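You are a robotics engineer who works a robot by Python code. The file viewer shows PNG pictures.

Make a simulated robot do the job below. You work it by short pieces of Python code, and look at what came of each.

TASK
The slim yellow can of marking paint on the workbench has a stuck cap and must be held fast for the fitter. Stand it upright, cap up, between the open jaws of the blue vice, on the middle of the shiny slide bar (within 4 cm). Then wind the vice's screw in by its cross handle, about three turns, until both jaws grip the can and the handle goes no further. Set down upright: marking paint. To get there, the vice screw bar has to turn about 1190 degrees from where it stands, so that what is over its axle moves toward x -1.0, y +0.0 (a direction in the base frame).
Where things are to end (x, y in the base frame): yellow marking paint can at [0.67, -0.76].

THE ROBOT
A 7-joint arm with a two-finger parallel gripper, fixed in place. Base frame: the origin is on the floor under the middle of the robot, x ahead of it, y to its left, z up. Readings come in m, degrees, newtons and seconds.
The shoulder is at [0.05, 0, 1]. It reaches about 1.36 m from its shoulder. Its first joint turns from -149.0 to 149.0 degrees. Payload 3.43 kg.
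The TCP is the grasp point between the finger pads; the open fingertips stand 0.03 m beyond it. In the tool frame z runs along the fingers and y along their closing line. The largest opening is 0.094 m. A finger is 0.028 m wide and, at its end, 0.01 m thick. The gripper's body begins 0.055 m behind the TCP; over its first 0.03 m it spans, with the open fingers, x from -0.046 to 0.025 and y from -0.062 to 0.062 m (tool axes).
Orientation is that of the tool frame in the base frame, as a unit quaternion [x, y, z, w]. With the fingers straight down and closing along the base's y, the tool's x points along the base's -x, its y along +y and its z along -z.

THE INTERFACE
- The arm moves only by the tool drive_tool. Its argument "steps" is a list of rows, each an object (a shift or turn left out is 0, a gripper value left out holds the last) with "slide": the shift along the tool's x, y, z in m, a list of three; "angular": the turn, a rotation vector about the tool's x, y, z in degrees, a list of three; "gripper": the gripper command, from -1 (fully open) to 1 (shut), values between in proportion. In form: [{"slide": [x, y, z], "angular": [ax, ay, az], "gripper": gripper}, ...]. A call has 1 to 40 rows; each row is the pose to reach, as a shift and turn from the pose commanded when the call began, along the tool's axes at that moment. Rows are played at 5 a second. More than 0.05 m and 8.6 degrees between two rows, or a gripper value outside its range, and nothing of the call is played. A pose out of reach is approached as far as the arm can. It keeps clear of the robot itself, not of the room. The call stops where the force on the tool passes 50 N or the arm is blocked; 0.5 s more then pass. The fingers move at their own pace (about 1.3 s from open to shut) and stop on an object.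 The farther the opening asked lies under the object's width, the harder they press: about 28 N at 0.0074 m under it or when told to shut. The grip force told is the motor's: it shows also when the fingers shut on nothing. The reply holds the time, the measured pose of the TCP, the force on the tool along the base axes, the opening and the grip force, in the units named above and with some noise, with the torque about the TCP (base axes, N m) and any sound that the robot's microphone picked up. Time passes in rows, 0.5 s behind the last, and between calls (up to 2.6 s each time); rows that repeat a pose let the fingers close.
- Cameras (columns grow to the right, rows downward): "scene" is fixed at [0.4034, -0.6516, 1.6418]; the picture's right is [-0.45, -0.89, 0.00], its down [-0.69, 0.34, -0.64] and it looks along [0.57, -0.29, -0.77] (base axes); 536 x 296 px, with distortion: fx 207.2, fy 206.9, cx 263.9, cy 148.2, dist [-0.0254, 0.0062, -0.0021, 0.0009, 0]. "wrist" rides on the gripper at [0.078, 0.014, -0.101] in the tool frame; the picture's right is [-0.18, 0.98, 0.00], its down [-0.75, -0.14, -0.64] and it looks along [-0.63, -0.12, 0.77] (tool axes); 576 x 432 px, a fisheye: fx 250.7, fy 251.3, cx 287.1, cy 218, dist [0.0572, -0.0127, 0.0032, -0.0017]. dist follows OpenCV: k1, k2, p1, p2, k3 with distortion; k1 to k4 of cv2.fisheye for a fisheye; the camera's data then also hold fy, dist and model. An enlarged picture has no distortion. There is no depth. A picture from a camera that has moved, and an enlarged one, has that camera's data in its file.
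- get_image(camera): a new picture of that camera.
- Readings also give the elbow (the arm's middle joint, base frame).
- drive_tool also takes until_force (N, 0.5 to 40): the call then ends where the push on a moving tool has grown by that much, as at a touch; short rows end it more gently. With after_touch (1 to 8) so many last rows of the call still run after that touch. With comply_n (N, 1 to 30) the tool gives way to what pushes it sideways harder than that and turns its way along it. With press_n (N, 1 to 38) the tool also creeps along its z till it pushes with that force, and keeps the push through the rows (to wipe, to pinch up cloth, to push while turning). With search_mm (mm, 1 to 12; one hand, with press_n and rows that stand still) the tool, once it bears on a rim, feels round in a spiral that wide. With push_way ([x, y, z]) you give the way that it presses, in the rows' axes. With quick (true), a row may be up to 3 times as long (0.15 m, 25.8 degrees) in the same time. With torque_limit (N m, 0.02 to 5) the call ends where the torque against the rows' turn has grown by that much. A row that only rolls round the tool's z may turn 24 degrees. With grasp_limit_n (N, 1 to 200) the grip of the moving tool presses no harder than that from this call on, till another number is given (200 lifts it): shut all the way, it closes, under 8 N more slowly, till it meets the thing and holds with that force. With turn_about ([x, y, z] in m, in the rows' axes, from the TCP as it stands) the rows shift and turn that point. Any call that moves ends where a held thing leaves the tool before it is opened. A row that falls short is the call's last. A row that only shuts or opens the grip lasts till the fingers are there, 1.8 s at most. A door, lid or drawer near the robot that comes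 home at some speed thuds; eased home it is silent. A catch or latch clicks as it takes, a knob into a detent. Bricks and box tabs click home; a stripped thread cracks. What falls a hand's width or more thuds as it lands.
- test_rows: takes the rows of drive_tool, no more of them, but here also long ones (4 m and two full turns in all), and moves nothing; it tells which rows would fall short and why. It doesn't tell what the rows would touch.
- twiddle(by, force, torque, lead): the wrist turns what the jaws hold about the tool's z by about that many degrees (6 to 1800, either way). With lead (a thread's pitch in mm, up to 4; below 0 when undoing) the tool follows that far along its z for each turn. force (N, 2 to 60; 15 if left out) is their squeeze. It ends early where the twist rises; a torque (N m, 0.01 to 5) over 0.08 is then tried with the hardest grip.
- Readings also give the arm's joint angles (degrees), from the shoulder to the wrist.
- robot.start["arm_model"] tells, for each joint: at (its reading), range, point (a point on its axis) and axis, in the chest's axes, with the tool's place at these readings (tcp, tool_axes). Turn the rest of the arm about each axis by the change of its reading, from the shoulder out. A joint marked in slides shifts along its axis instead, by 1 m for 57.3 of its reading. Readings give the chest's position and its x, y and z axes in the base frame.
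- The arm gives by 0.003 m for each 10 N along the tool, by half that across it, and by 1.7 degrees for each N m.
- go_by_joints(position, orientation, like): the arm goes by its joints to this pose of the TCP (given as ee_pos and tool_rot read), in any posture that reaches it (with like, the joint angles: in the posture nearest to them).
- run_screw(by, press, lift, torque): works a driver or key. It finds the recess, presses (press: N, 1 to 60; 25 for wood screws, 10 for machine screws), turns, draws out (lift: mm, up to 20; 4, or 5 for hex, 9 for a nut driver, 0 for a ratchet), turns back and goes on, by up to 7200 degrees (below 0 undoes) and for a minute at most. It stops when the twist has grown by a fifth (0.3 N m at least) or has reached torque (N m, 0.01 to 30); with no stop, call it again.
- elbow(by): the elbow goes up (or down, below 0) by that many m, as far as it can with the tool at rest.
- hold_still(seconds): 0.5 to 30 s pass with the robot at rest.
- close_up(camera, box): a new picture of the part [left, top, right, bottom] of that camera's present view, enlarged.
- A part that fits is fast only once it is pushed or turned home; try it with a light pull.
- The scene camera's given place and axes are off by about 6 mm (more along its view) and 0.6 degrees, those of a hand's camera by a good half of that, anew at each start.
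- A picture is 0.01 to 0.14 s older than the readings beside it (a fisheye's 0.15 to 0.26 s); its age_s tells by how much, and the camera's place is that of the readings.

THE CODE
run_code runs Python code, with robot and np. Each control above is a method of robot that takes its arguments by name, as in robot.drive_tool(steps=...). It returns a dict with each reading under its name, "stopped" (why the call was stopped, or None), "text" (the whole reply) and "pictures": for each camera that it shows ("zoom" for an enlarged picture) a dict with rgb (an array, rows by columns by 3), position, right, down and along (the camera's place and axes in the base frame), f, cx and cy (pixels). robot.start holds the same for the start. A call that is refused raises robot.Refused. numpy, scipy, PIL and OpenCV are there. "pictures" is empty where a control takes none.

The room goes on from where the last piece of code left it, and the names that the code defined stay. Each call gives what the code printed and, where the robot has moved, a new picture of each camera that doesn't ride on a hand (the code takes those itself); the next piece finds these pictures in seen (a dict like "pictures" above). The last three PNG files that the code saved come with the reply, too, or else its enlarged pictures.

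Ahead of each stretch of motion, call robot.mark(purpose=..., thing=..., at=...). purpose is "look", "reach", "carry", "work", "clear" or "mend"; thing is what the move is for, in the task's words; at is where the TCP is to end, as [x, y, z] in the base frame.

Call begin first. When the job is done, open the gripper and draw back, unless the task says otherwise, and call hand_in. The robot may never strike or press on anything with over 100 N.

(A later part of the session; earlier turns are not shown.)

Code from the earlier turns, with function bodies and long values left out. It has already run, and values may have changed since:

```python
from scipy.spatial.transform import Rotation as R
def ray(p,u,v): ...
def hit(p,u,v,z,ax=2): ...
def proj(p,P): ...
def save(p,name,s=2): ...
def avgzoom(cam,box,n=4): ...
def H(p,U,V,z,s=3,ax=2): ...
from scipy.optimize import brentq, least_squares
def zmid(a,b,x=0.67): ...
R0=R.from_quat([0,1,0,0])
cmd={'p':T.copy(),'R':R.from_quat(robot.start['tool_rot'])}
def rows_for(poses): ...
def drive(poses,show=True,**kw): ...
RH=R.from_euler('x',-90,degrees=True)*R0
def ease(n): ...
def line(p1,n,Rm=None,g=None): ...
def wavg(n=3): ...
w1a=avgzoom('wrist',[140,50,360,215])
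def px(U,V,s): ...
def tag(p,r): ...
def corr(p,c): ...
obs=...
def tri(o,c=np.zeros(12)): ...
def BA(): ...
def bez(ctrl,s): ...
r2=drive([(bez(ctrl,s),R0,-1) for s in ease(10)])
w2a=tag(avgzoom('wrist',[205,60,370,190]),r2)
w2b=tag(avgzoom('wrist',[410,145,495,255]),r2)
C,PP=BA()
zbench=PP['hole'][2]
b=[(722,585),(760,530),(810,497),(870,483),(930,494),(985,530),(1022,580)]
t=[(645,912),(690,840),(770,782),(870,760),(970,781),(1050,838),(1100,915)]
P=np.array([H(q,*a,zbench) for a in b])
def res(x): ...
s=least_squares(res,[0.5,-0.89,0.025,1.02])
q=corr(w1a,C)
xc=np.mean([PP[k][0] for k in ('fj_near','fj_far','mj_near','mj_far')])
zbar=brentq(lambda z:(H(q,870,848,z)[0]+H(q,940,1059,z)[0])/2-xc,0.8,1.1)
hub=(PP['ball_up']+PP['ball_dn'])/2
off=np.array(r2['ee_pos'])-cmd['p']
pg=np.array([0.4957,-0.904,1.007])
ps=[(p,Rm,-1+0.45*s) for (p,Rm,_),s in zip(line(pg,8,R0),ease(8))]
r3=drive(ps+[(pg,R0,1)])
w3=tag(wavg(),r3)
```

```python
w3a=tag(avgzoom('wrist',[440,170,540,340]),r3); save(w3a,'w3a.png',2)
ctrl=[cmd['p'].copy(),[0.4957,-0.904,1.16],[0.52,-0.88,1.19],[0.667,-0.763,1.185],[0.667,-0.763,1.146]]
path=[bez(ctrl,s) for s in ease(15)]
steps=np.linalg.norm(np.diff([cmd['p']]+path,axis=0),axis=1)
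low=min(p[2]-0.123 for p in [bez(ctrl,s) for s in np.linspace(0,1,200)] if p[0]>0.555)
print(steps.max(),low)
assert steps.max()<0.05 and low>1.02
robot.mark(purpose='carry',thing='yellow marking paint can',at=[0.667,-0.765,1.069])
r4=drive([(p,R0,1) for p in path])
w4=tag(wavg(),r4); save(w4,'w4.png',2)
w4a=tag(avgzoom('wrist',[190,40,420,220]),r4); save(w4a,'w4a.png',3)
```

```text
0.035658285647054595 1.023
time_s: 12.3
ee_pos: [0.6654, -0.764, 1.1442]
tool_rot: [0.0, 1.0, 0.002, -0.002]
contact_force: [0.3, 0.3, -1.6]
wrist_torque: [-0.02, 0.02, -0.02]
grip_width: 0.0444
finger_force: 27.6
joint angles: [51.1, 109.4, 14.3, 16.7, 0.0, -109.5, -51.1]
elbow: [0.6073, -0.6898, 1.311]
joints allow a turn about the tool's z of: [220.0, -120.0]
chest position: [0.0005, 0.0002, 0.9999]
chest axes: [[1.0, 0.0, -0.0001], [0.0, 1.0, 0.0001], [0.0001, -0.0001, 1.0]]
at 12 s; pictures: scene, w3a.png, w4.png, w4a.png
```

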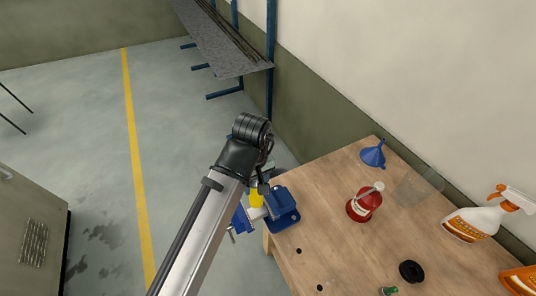

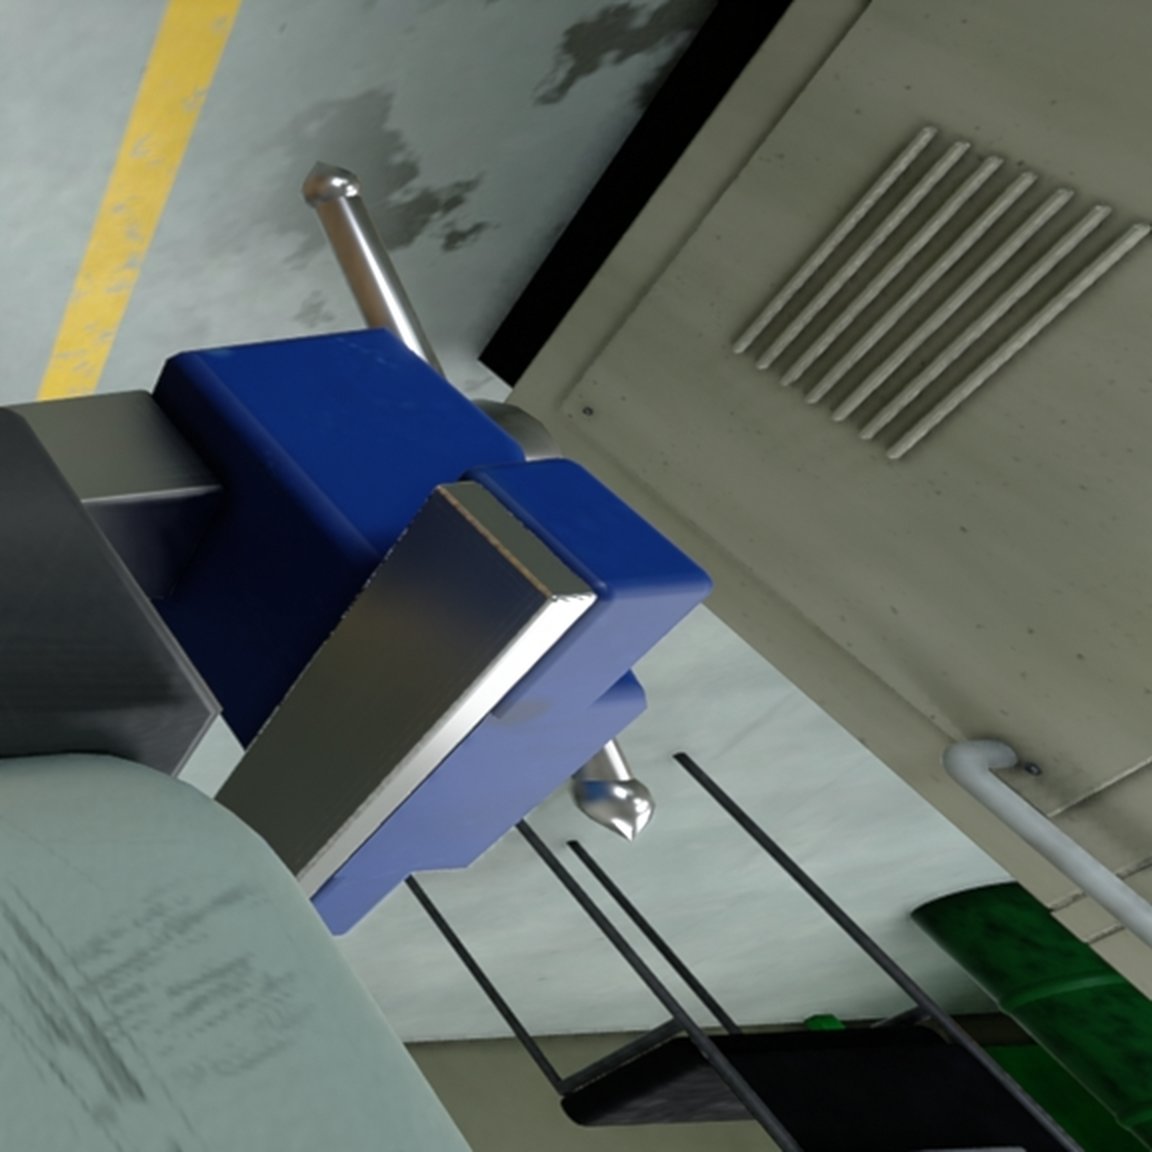

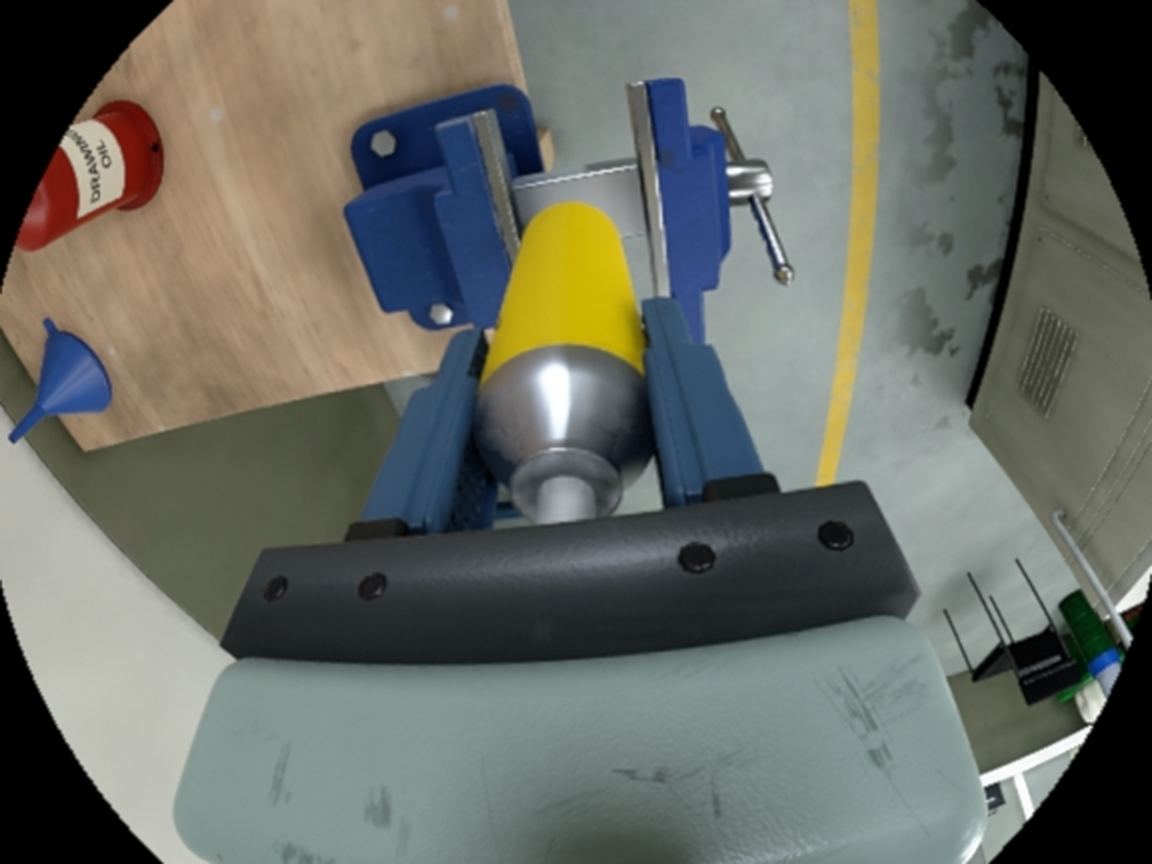

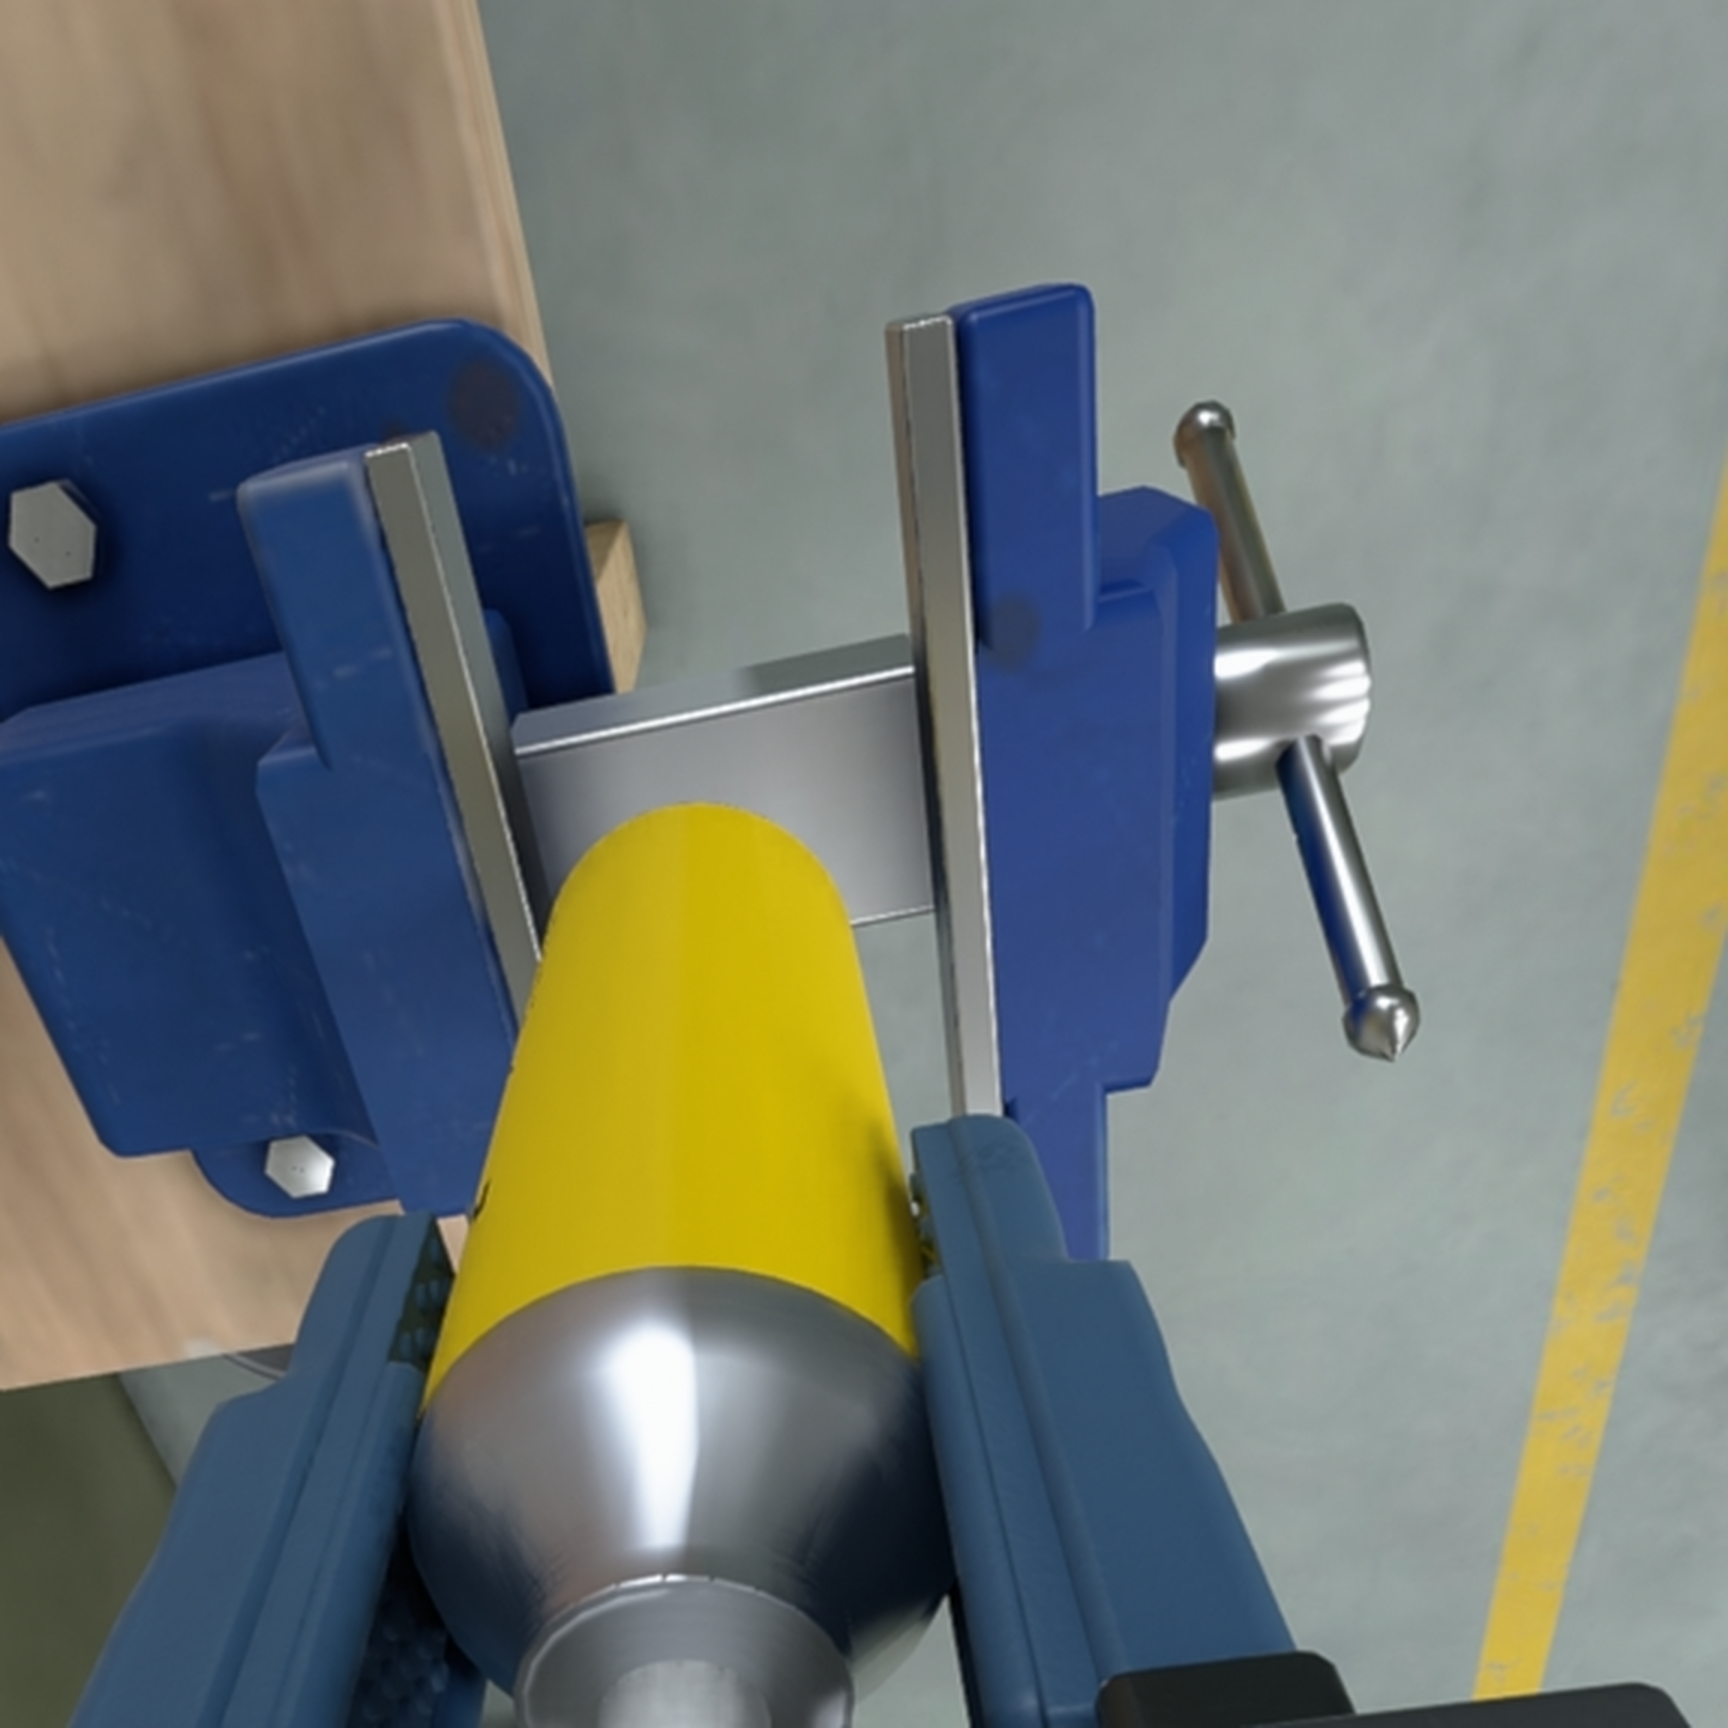

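```python
obs['mj_near']+= [(w3a,px(553,598,2)),(w4a,px(903,326,3))]
obs['fj_near']+= [(w4a,px(409,446,3))]
obs['bolt']+= [(w4a,px(52,535,3))]
obs['ball_up']+= [(w3a,px(614,802,2)),(w4a,px(1381,1020,3))]
obs['ball_dn']+= [(w3a,px(331,189,2)),(w4a,px(1205,436,3))]
C,PP=BA()
q=corr(w4a,C)
zb4=r4['ee_pos'][2]-(r3['ee_pos'][2]-PP['hole'][2])
b=[(556,905),(590,850),(640,815),(700,802),(760,815),(810,850),(843,895)]
P=np.array([H(q,*a,zb4) for a in b])
s=least_squares(lambda x:np.hypot(*(P[:,:2]-x[:2]).T)-x[2],[0.66,-0.76,0.022]); print('can bottom',zb4,s.x)
t=[(428,1400),(480,1338),(570,1285),(680,1266),(790,1281),(870,1320),(912,1355)]
P=np.array([H(q,*a,zb4+0.128) for a in t])
s=least_squares(lambda x:np.hypot(*(P[:,:2]-x[:2]).T)-x[2],[0.66,-0.76,0.022]); print('can top',s.x)
zj=PP['fj_near'][2]
print('fj',H(q,409,446,zj),H(q,540,950,zj),'mj',H(q,903,326,zj),H(q,965,1110,zj))
print('bar',H(q,715,712,zj-0.062),H(q,890,917,zj-0.062))
```

```text
cost 147.77044851895522 c [-0.015  -0.0074 -0.0003  0.0047 -0.0055  0.0058 -0.0013  0.0006  0.0019  0.0001 -0.0045 -0.0045  0.0138  0.0298  0.0478]
fj_near [ 0.5986 -0.7904  1.0058] [0.0008 0.0004 0.0015] raw [ 0.5947 -0.7809  1.0416]
fj_far [ 0.7384 -0.7911  1.0057] [0.001  0.0006 0.0015] raw [ 0.7438 -0.7912  1.0042]
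mj_near [ 0.598  -0.7254  1.0057] [0.0008 0.0003 0.0014] raw [ 0.5991 -0.7251  1.0065]
mj_far [ 0.7381 -0.726   1.0057] [0.001  0.0005 0.0015] raw [ 0.799  -0.7373  0.912 ]
bolt [ 0.603  -0.8797  0.9024] [0.0009 0.0005 0.0016] raw [ 0.6023 -0.879   0.9062]
ball_up [ 0.7048 -0.6528  0.9948] [0.0009 0.0004 0.0015] raw [ 0.708  -0.652   0.9932]
ball_dn [ 0.6312 -0.6517  0.8637] [0.001  0.0005 0.0015] raw [ 0.6322 -0.6515  0.8632]
nozzle [ 0.4948 -0.9046  1.0478] [0.0008 0.0003 0.0015] raw [ 0.4965 -0.9024  1.0509]
hole [ 0.4998 -0.8403  0.8825] [0.0009 0.0004 0.0016] raw [ 0.5008 -0.839   0.8867]
spot [ 0.5328 -1.012   0.8827] [0.001  0.0006 0.0016] raw [ 0.5324 -1.0089  0.8887]
spot2 [ 0.5288 -0.8181  0.8827] [0.001  0.0005 0.0016] raw [ 0.5299 -0.8172  0.8861]
can bottom 1.0195135414829606 [ 0.6681 -0.7633  0.0232]
can top [ 0.6685 -0.7643  0.0235]
fj [ 0.5997 -0.7892  1.0058] [ 0.6651 -0.7887  1.0058] mj [ 0.5993 -0.7249  1.0058] [ 0.704  -0.7245  1.0058]
bar [ 0.6492 -0.7574  0.9438] [ 0.6907 -0.73    0.9438]
at 12 s; pictures: none, as the robot has not moved
```

```python
robot.mark(purpose='carry',thing='yellow marking paint can',at=[0.667,-0.764,1.069])
zs=list(np.arange(1.141,1.0755,-0.005))+[1.073,1.071,1.069,1.0675,1.066,1.0645,1.063,1.0615,1.06]
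ps=[(np.array([0.667,-0.763-0.0012*np.clip((1.125-z)/0.04,0,1),z]),R0,1) for z in zs]
r5=drive(ps,until_force=3.0)
w5=tag(wavg(),r5); save(w5,'w5.png',2)
w5a=tag(avgzoom('wrist',[190,40,450,240]),r5); save(w5a,'w5a.png',3)
zs5=avgzoom('scene',[212,170,312,248]); save(zs5,'zs5.png',2)
```

```text
time_s: 16.6
ee_pos: [0.6665, -0.7642, 1.0693]
tool_rot: [0.0, 1.0, 0.002, -0.002]
contact_force: [0.5, 0.8, -1.6]
wrist_torque: [0.05, 0.0, -0.01]
grip_width: 0.0444
finger_force: 28.2
joint angles: [51.1, 105.3, 13.7, 16.0, 0.0, -105.4, -51.1]
elbow: [0.607, -0.6891, 1.2448]
joints allow a turn about the tool's z of: [220.0, -120.0]
chest position: [0.0004, 0.0003, 0.9999]
chest axes: [[1.0, 0.0, 0.0], [0.0, 1.0, 0.0], [0.0, 0.0, 1.0]]
stopped in row 19: the force on the tool changed by as much as was asked; the commanded pose now lies on the row's line, as far along as the tool got
at 17 s; pictures: scene, w5.png, w5a.png, zs5.png
```

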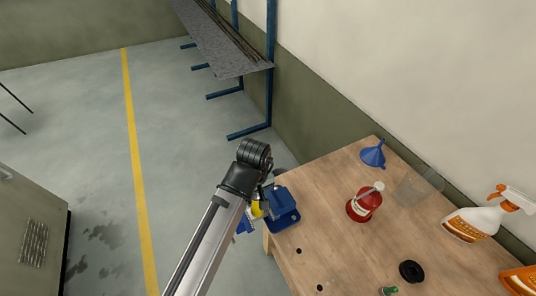

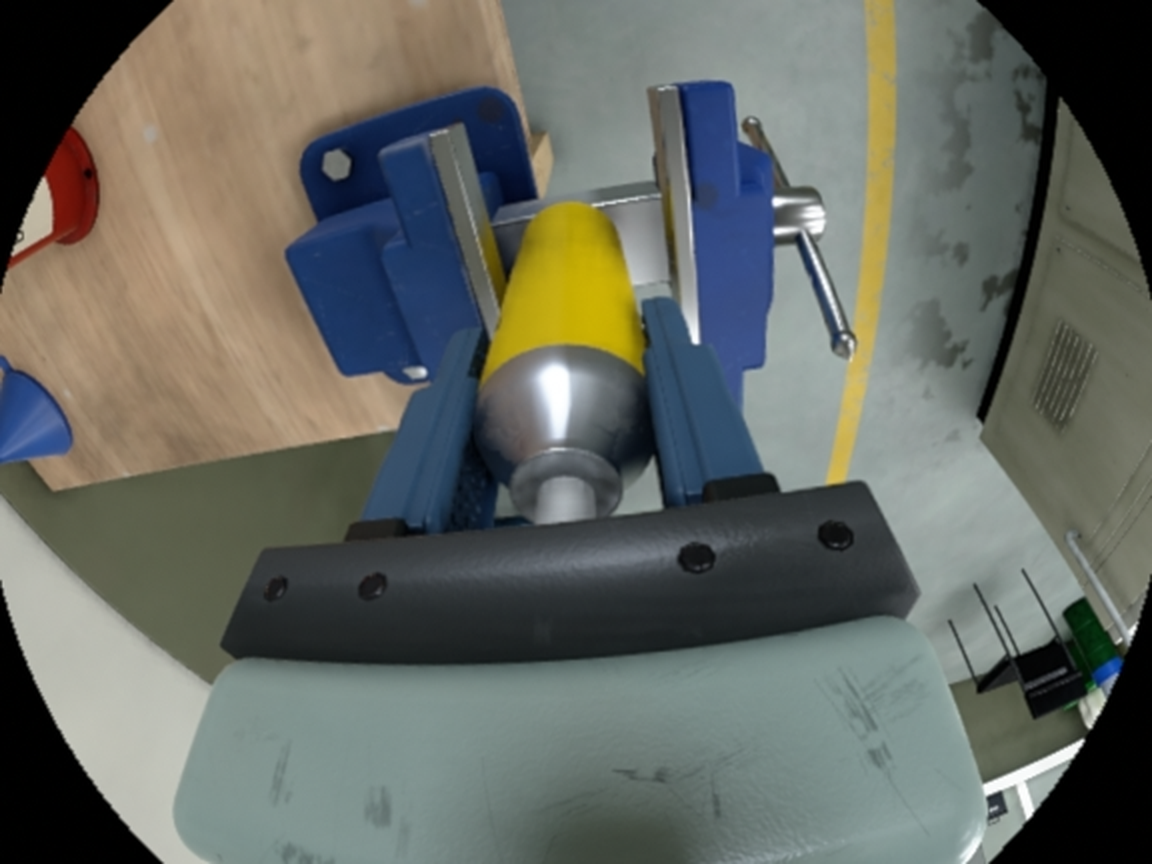

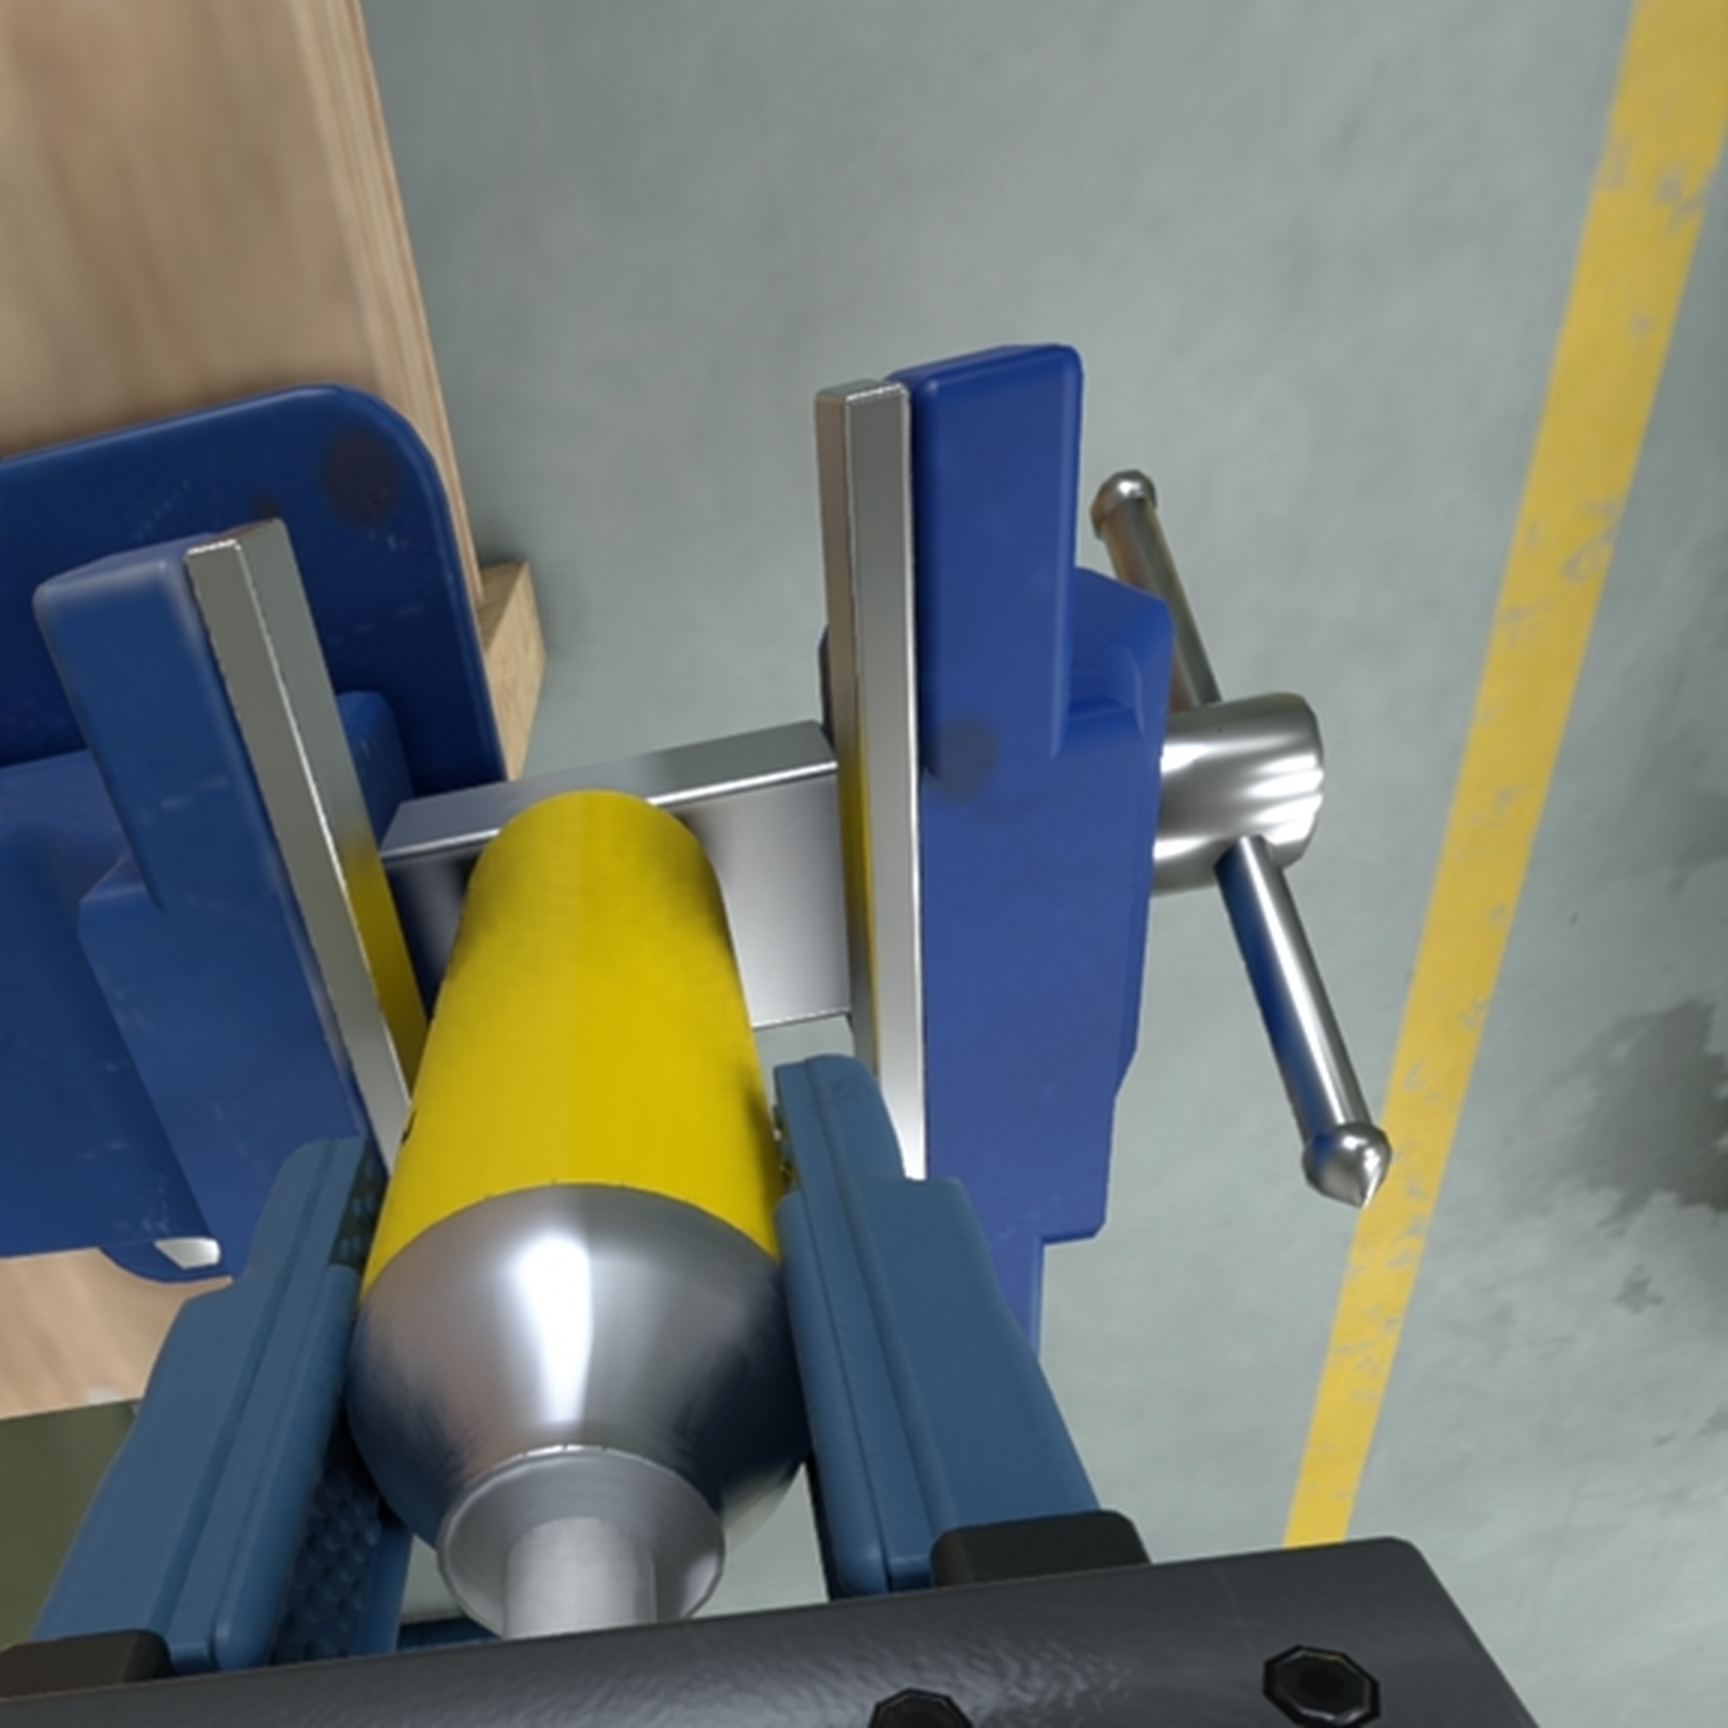

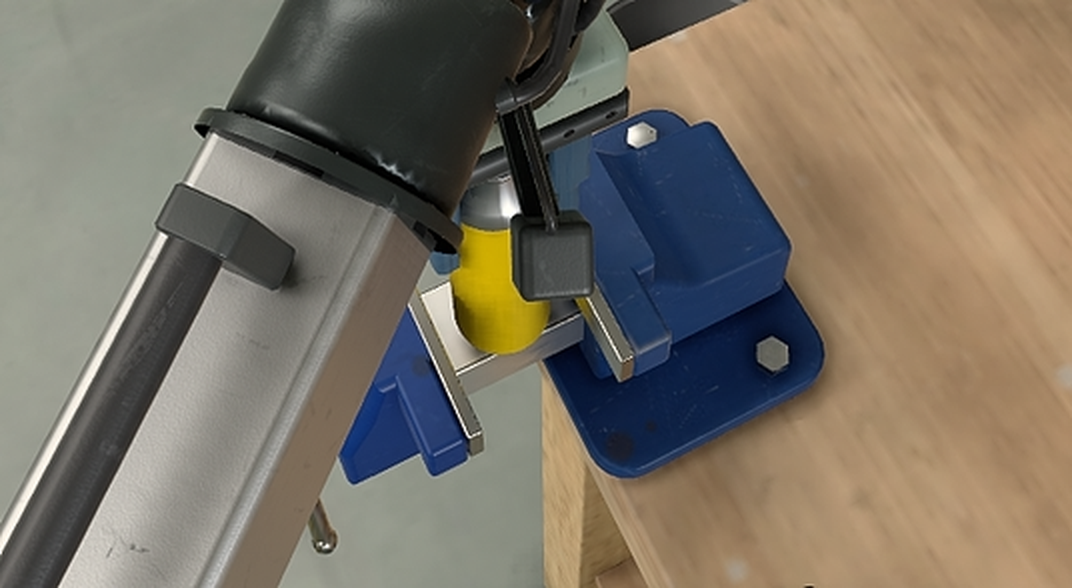

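```python
cmd['R']=R0
hub=np.array([0.668,-0.652,0.930]); RC=0.050
def crank(a,y): return np.array([hub[0]+RC*np.cos(np.radians(a)),y,hub[2]+RC*np.sin(np.radians(a))])
pe=crank(18,-0.597)
p0=cmd['p'].copy()
ctrl=[p0,[p0[0],p0[1],1.17],[p0[0],-0.765,1.23],[0.70,-0.56,1.16],[pe[0],-0.565,0.97],pe]
N=22
t=np.arange(1,N+1)/N
def trap(t,a=0.2):
    t=np.clip(t,0,1); v=1/(1-a)
    return np.where(t<a,v*t*t/(2*a),np.where(t>1-a,1-v*(1-t)**2/(2*a),v*(t-a/2)))
S=trap(t,0.18); A=90*trap((t-0.25)/0.73,0.2); G=-0.6+1.6*np.clip((t-0.5)/0.32,0,1)
swing=[(bez(ctrl,s),R.from_euler('x',-a,degrees=True)*R0,g) for s,a,g in zip(S,A,G)]
def handpts(p,Rm,g):
    h=0.047*(1-g)/2; L=[]
    for sy in (1,-1):
        for z in np.linspace(-0.055,0.03,12):
            for x in (-0.014,0,0.014):
                for y in (h,h+(0.01 if z>0.012 else 0.018)): L.append([x,sy*y,z])
    for x in np.linspace(-0.046,0.025,5):
        for y in np.linspace(-0.062,0.062,9): L.append([x,y,-0.055])
    L.append([0.078,0.014,-0.085])
    return p+Rm.apply(L)
def dbox(P,lo,hi): return np.linalg.norm(np.maximum(0,np.maximum(np.array(lo)-P,P-np.array(hi))),axis=1).min()
def dcyl(P,c,r,z1): return np.hypot(np.maximum(0,np.hypot(*(P[:,:2]-c).T)-r),np.maximum(0,P[:,2]-z1)).min()
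def dseg(P,a,b):
    u=np.clip((P-a)@(b-a)/((b-a)@(b-a)),0,1); return np.linalg.norm(P-a-u[:,None]*(b-a),axis=1).min()
pv=p0;av=0
for (p,Rm,g),a in zip(swing,A):
    P=handpts(p,Rm,g)
    print(p,round(a,1),round(g,2),'step %.3f %.1f'%(np.linalg.norm(p-pv),a-av),'can %.3f'%min(dcyl(P,p0[:2],0.023,1.09),dcyl(P,p0[:2],0.012,1.112)),'vice %.3f'%dbox(P,[0.598,-0.9,0.88],[0.74,-0.67,1.01]),'bar %.3f'%(dseg(P,PP['ball_up'],PP['ball_dn'])-0.007)); pv=p;av=a
print(robot.test_rows(steps=rows_for(swing))['text'])
```

```text
[ 0.6665 -0.7642  1.0728] 0.0 -0.6 step 0.004 0.0 can 0.015 vice 0.033 bar 0.076
[ 0.6665 -0.7642  1.0831] 0.0 -0.6 step 0.010 0.0 can 0.015 vice 0.043 bar 0.083
[ 0.6666 -0.7638  1.0992] 0.0 -0.6 step 0.016 0.0 can 0.014 vice 0.059 bar 0.094
[ 0.6669 -0.7619  1.1194] 0.0 -0.6 step 0.020 0.0 can 0.012 vice 0.079 bar 0.108
[ 0.6678 -0.757   1.1384] 0.0 -0.6 step 0.020 0.0 can 0.018 vice 0.098 bar 0.122
[ 0.6692 -0.7487  1.1527] 0.3 -0.6 step 0.017 0.3 can 0.015 vice 0.113 bar 0.131
[ 0.6714 -0.7369  1.1619] 2.5 -0.6 step 0.015 2.2 can 0.022 vice 0.120 bar 0.135
[ 0.6743 -0.7219  1.1657] 6.8 -0.6 step 0.016 4.4 can 0.028 vice 0.120 bar 0.132
[ 0.6777 -0.7041  1.1639] 13.3 -0.6 step 0.018 6.5 can 0.032 vice 0.114 bar 0.123
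[ 0.6818 -0.6846  1.1567] 20.3 -0.6 step 0.021 7.0 can 0.035 vice 0.104 bar 0.111
[ 0.6862 -0.6643  1.1442] 27.3 -0.6 step 0.024 7.0 can 0.042 vice 0.092 bar 0.095
[ 0.6908 -0.6443  1.1269] 34.3 -0.37 step 0.027 7.0 can 0.058 vice 0.081 bar 0.081
[ 0.6955 -0.6257  1.1056] 41.3 -0.15 step 0.029 7.0 can 0.071 vice 0.071 bar 0.066
[ 0.7001 -0.6096  1.0809] 48.3 0.08 step 0.030 7.0 can 0.090 vice 0.063 bar 0.053
[ 0.7044 -0.5969  1.0542] 55.3 0.31 step 0.030 7.0 can 0.107 vice 0.056 bar 0.043
[ 0.7082 -0.5883  1.0267] 62.3 0.54 step 0.029 7.0 can 0.119 vice 0.050 bar 0.036
[ 0.7113 -0.5842  1.    ] 69.3 0.76 step 0.027 7.0 can 0.127 vice 0.052 bar 0.030
[ 0.7136 -0.5846  0.9761] 76.3 0.99 step 0.024 7.0 can 0.129 vice 0.054 bar 0.030
[ 0.7149 -0.5884  0.9591] 82.9 1.0 step 0.018 6.5 can 0.126 vice 0.051 bar 0.028
[ 0.7154 -0.5928  0.9501] 87.3 1.0 step 0.010 4.5 can 0.122 vice 0.047 bar 0.026
[ 0.7155 -0.5959  0.9464] 89.7 1.0 step 0.005 2.3 can 0.120 vice 0.044 bar 0.024
[ 0.7156 -0.597   0.9455] 90.0 1.0 step 0.001 0.3 can 0.119 vice 0.043 bar 0.023
every row is in reach
at 17 s; pictures: scene
```

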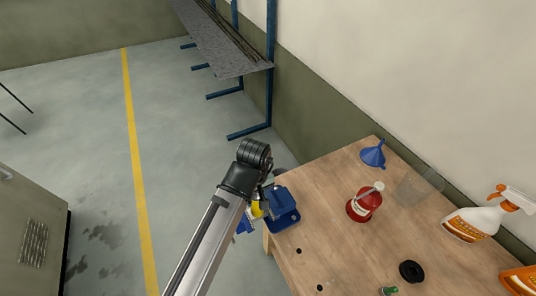

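```python
robot.mark(purpose='clear',thing='yellow marking paint can',at=[float(x) for x in p0])
r=drive([(p0,R0,-0.6)],show=False); print(r['grip_width'],r['ee_pos'],r['stopped'])
assert r['grip_width']>0.065
robot.mark(purpose='reach',thing='cross handle of the vice screw',at=[float(x) for x in crank(18,-0.632)])
r6=drive(swing)
w6=tag(wavg(),r6); save(w6,'w6.png',2)
zs6=avgzoom('scene',[200,165,300,245]); save(zs6,'zs6.png',3)
```

```text
0.0753 [0.6666, -0.7643, 1.0693] None
time_s: 22.3
ee_pos: [0.7163, -0.5966, 0.9446]
tool_rot: [-0.002, -0.707, 0.707, -0.001]
contact_force: [-0.2, 0.1, 0.5]
wrist_torque: [0.0, 0.0, 0.0]
grip_width: 0.0
finger_force: 21.4
joint angles: [30.8, 85.9, 6.9, 9.0, -92.4, -59.4, 5.0]
elbow: [0.6293, -0.3455, 0.9528]
joints allow a turn about the tool's z of: [160.0, -170.0]
chest position: [0.0004, 0.0003, 0.9999]
chest axes: [[1.0, 0.0, 0.0], [0.0, 1.0, 0.0], [0.0, 0.0, 1.0]]
at 22 s; pictures: scene, w6.png, zs6.png
```

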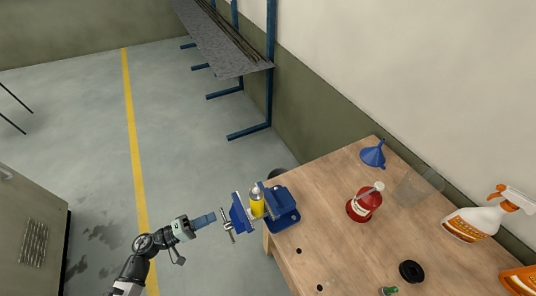

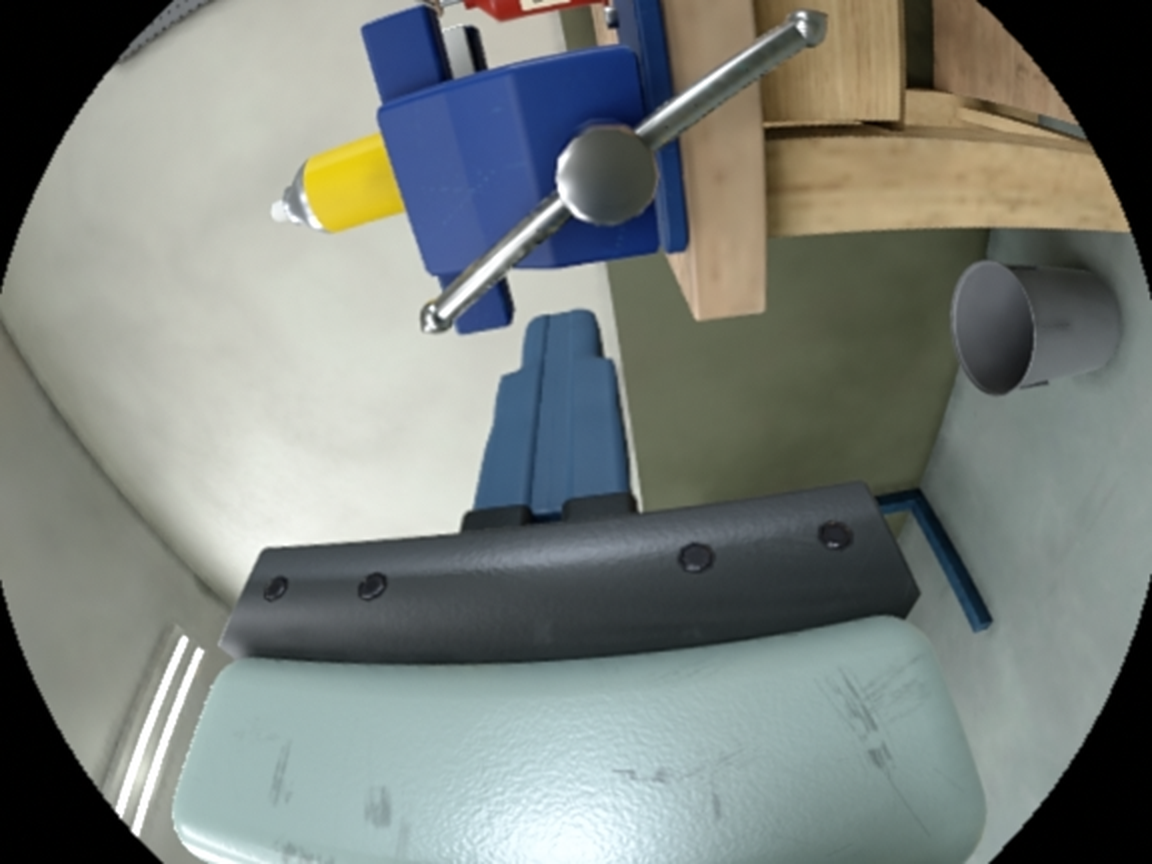

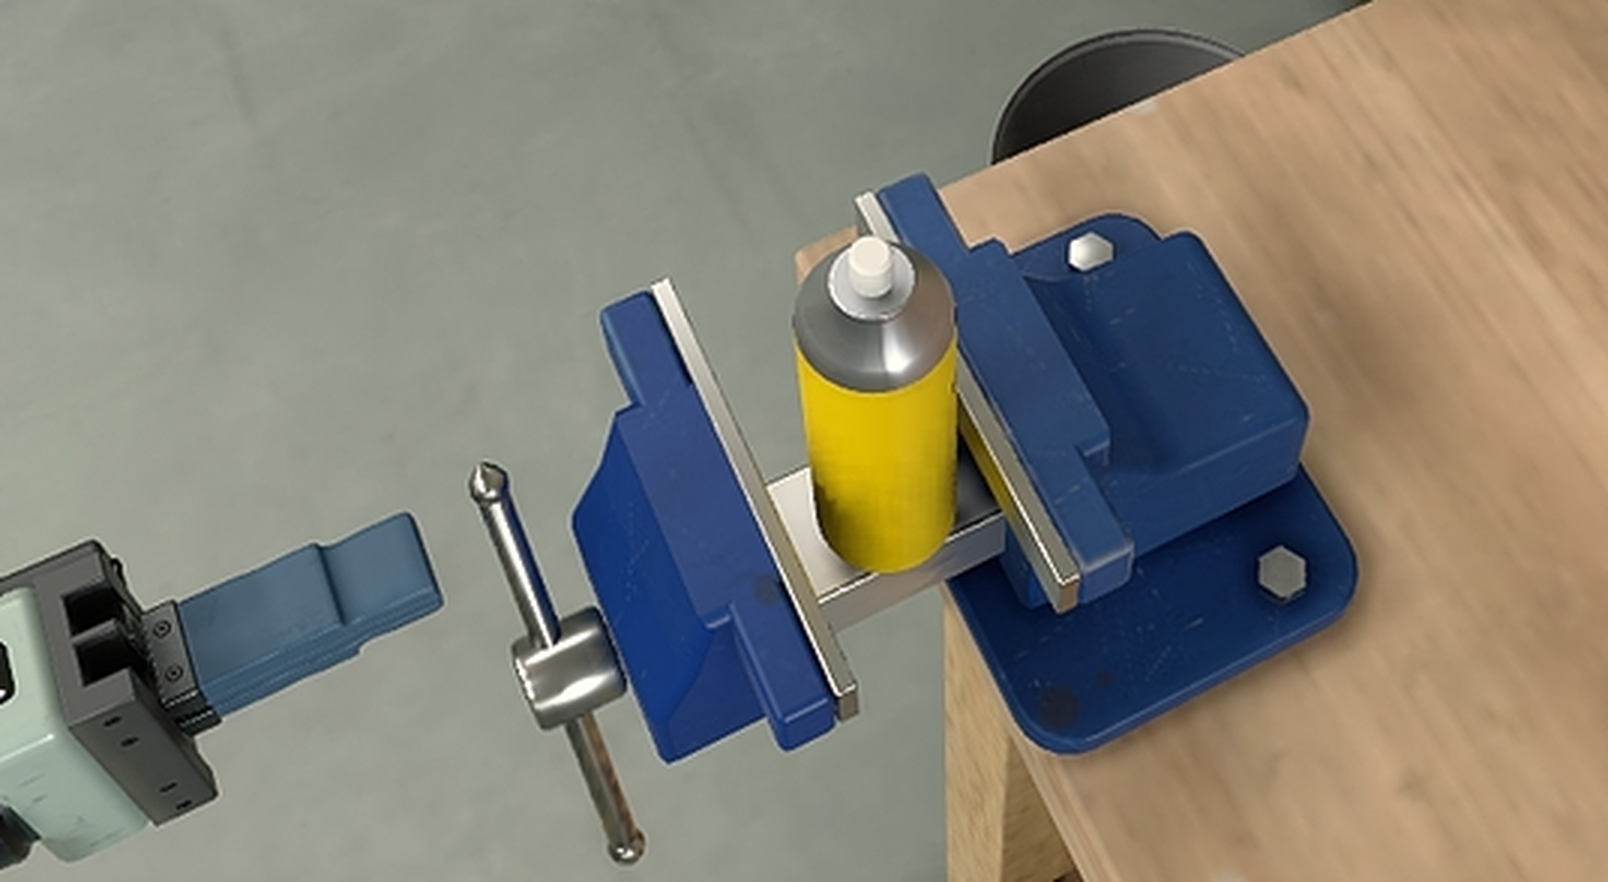

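```python
for nm,q in (('corr',corr(w6,C)),('raw',w6)):
    print(nm,'hubface',H(q,607,176,-0.6405,s=2,ax=1),'balls',H(q,434,318,-0.652,s=2,ax=1),H(q,808,28,-0.652,s=2,ax=1))
q=corr(zs6,C)
print('tip',H(q,411,515,0.952),H(q,443,600,0.947),'step',H(q,318,545,0.96),'ball',H(q,489,484,0.995),'hub',H(q,525,690,0.93),H(q,615,650,0.93))
```

```text
corr hubface [ 0.6679 -0.6405  0.9258] balls [ 0.7055 -0.652   0.9916] [ 0.6318 -0.652   0.8611]
raw hubface [ 0.6663 -0.6405  0.9265] balls [ 0.7039 -0.652   0.9931] [ 0.6299 -0.652   0.8608]
tip [ 0.7271 -0.6269  0.952 ] [ 0.6985 -0.6273  0.947 ] step [ 0.7267 -0.5983  0.96  ] ball [ 0.7048 -0.6529  0.995 ] hub [ 0.6674 -0.6407  0.93  ] [ 0.6666 -0.6703  0.93  ]
at 22 s; pictures: none, as the robot has not moved
```

```python
hub=np.array([0.667,-0.6525,0.9275]); Y0=-0.6335; pitch=0.0056; A0=35.0
def yat(a): return Y0-pitch*max(0,a-A0)/360
ins=[(crank(18,y),RH,1) for y in (-0.603,-0.616,-0.628)]+[(crank(22,Y0),RH,1)]
angs=[31,43,59,79]+list(np.arange(103,368,24))+[385,395]
robot.mark(purpose='work',thing='cross handle of the vice screw',at=[float(x) for x in crank(angs[-1],yat(angs[-1]))])
r7=drive(ins+[(crank(a,yat(a)),RH,1) for a in angs])
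w7=tag(wavg(),r7); save(w7,'w7.png',2)
zs7=avgzoom('scene',[200,165,300,245]); save(zs7,'zs7.png',3)
```

```text
time_s: 27.1
ee_pos: [0.7082, -0.64, 0.9554]
tool_rot: [0.002, 0.708, -0.706, 0.001]
contact_force: [0.8, 0.5, -2.1]
wrist_torque: [0.02, -0.05, 0.0]
grip_width: 0.0
finger_force: 21.7
joint angles: [33.7, 86.8, 7.5, 9.4, -91.9, -56.4, 4.0]
elbow: [0.6251, -0.3846, 0.964]
joints allow a turn about the tool's z of: [160.0, -170.0]
chest position: [0.0005, 0.0003, 0.9999]
chest axes: [[1.0, 0.0, -0.0001], [0.0, 1.0, 0.0], [0.0001, 0.0, 1.0]]
at 27 s; pictures: scene, w7.png, zs7.png
```

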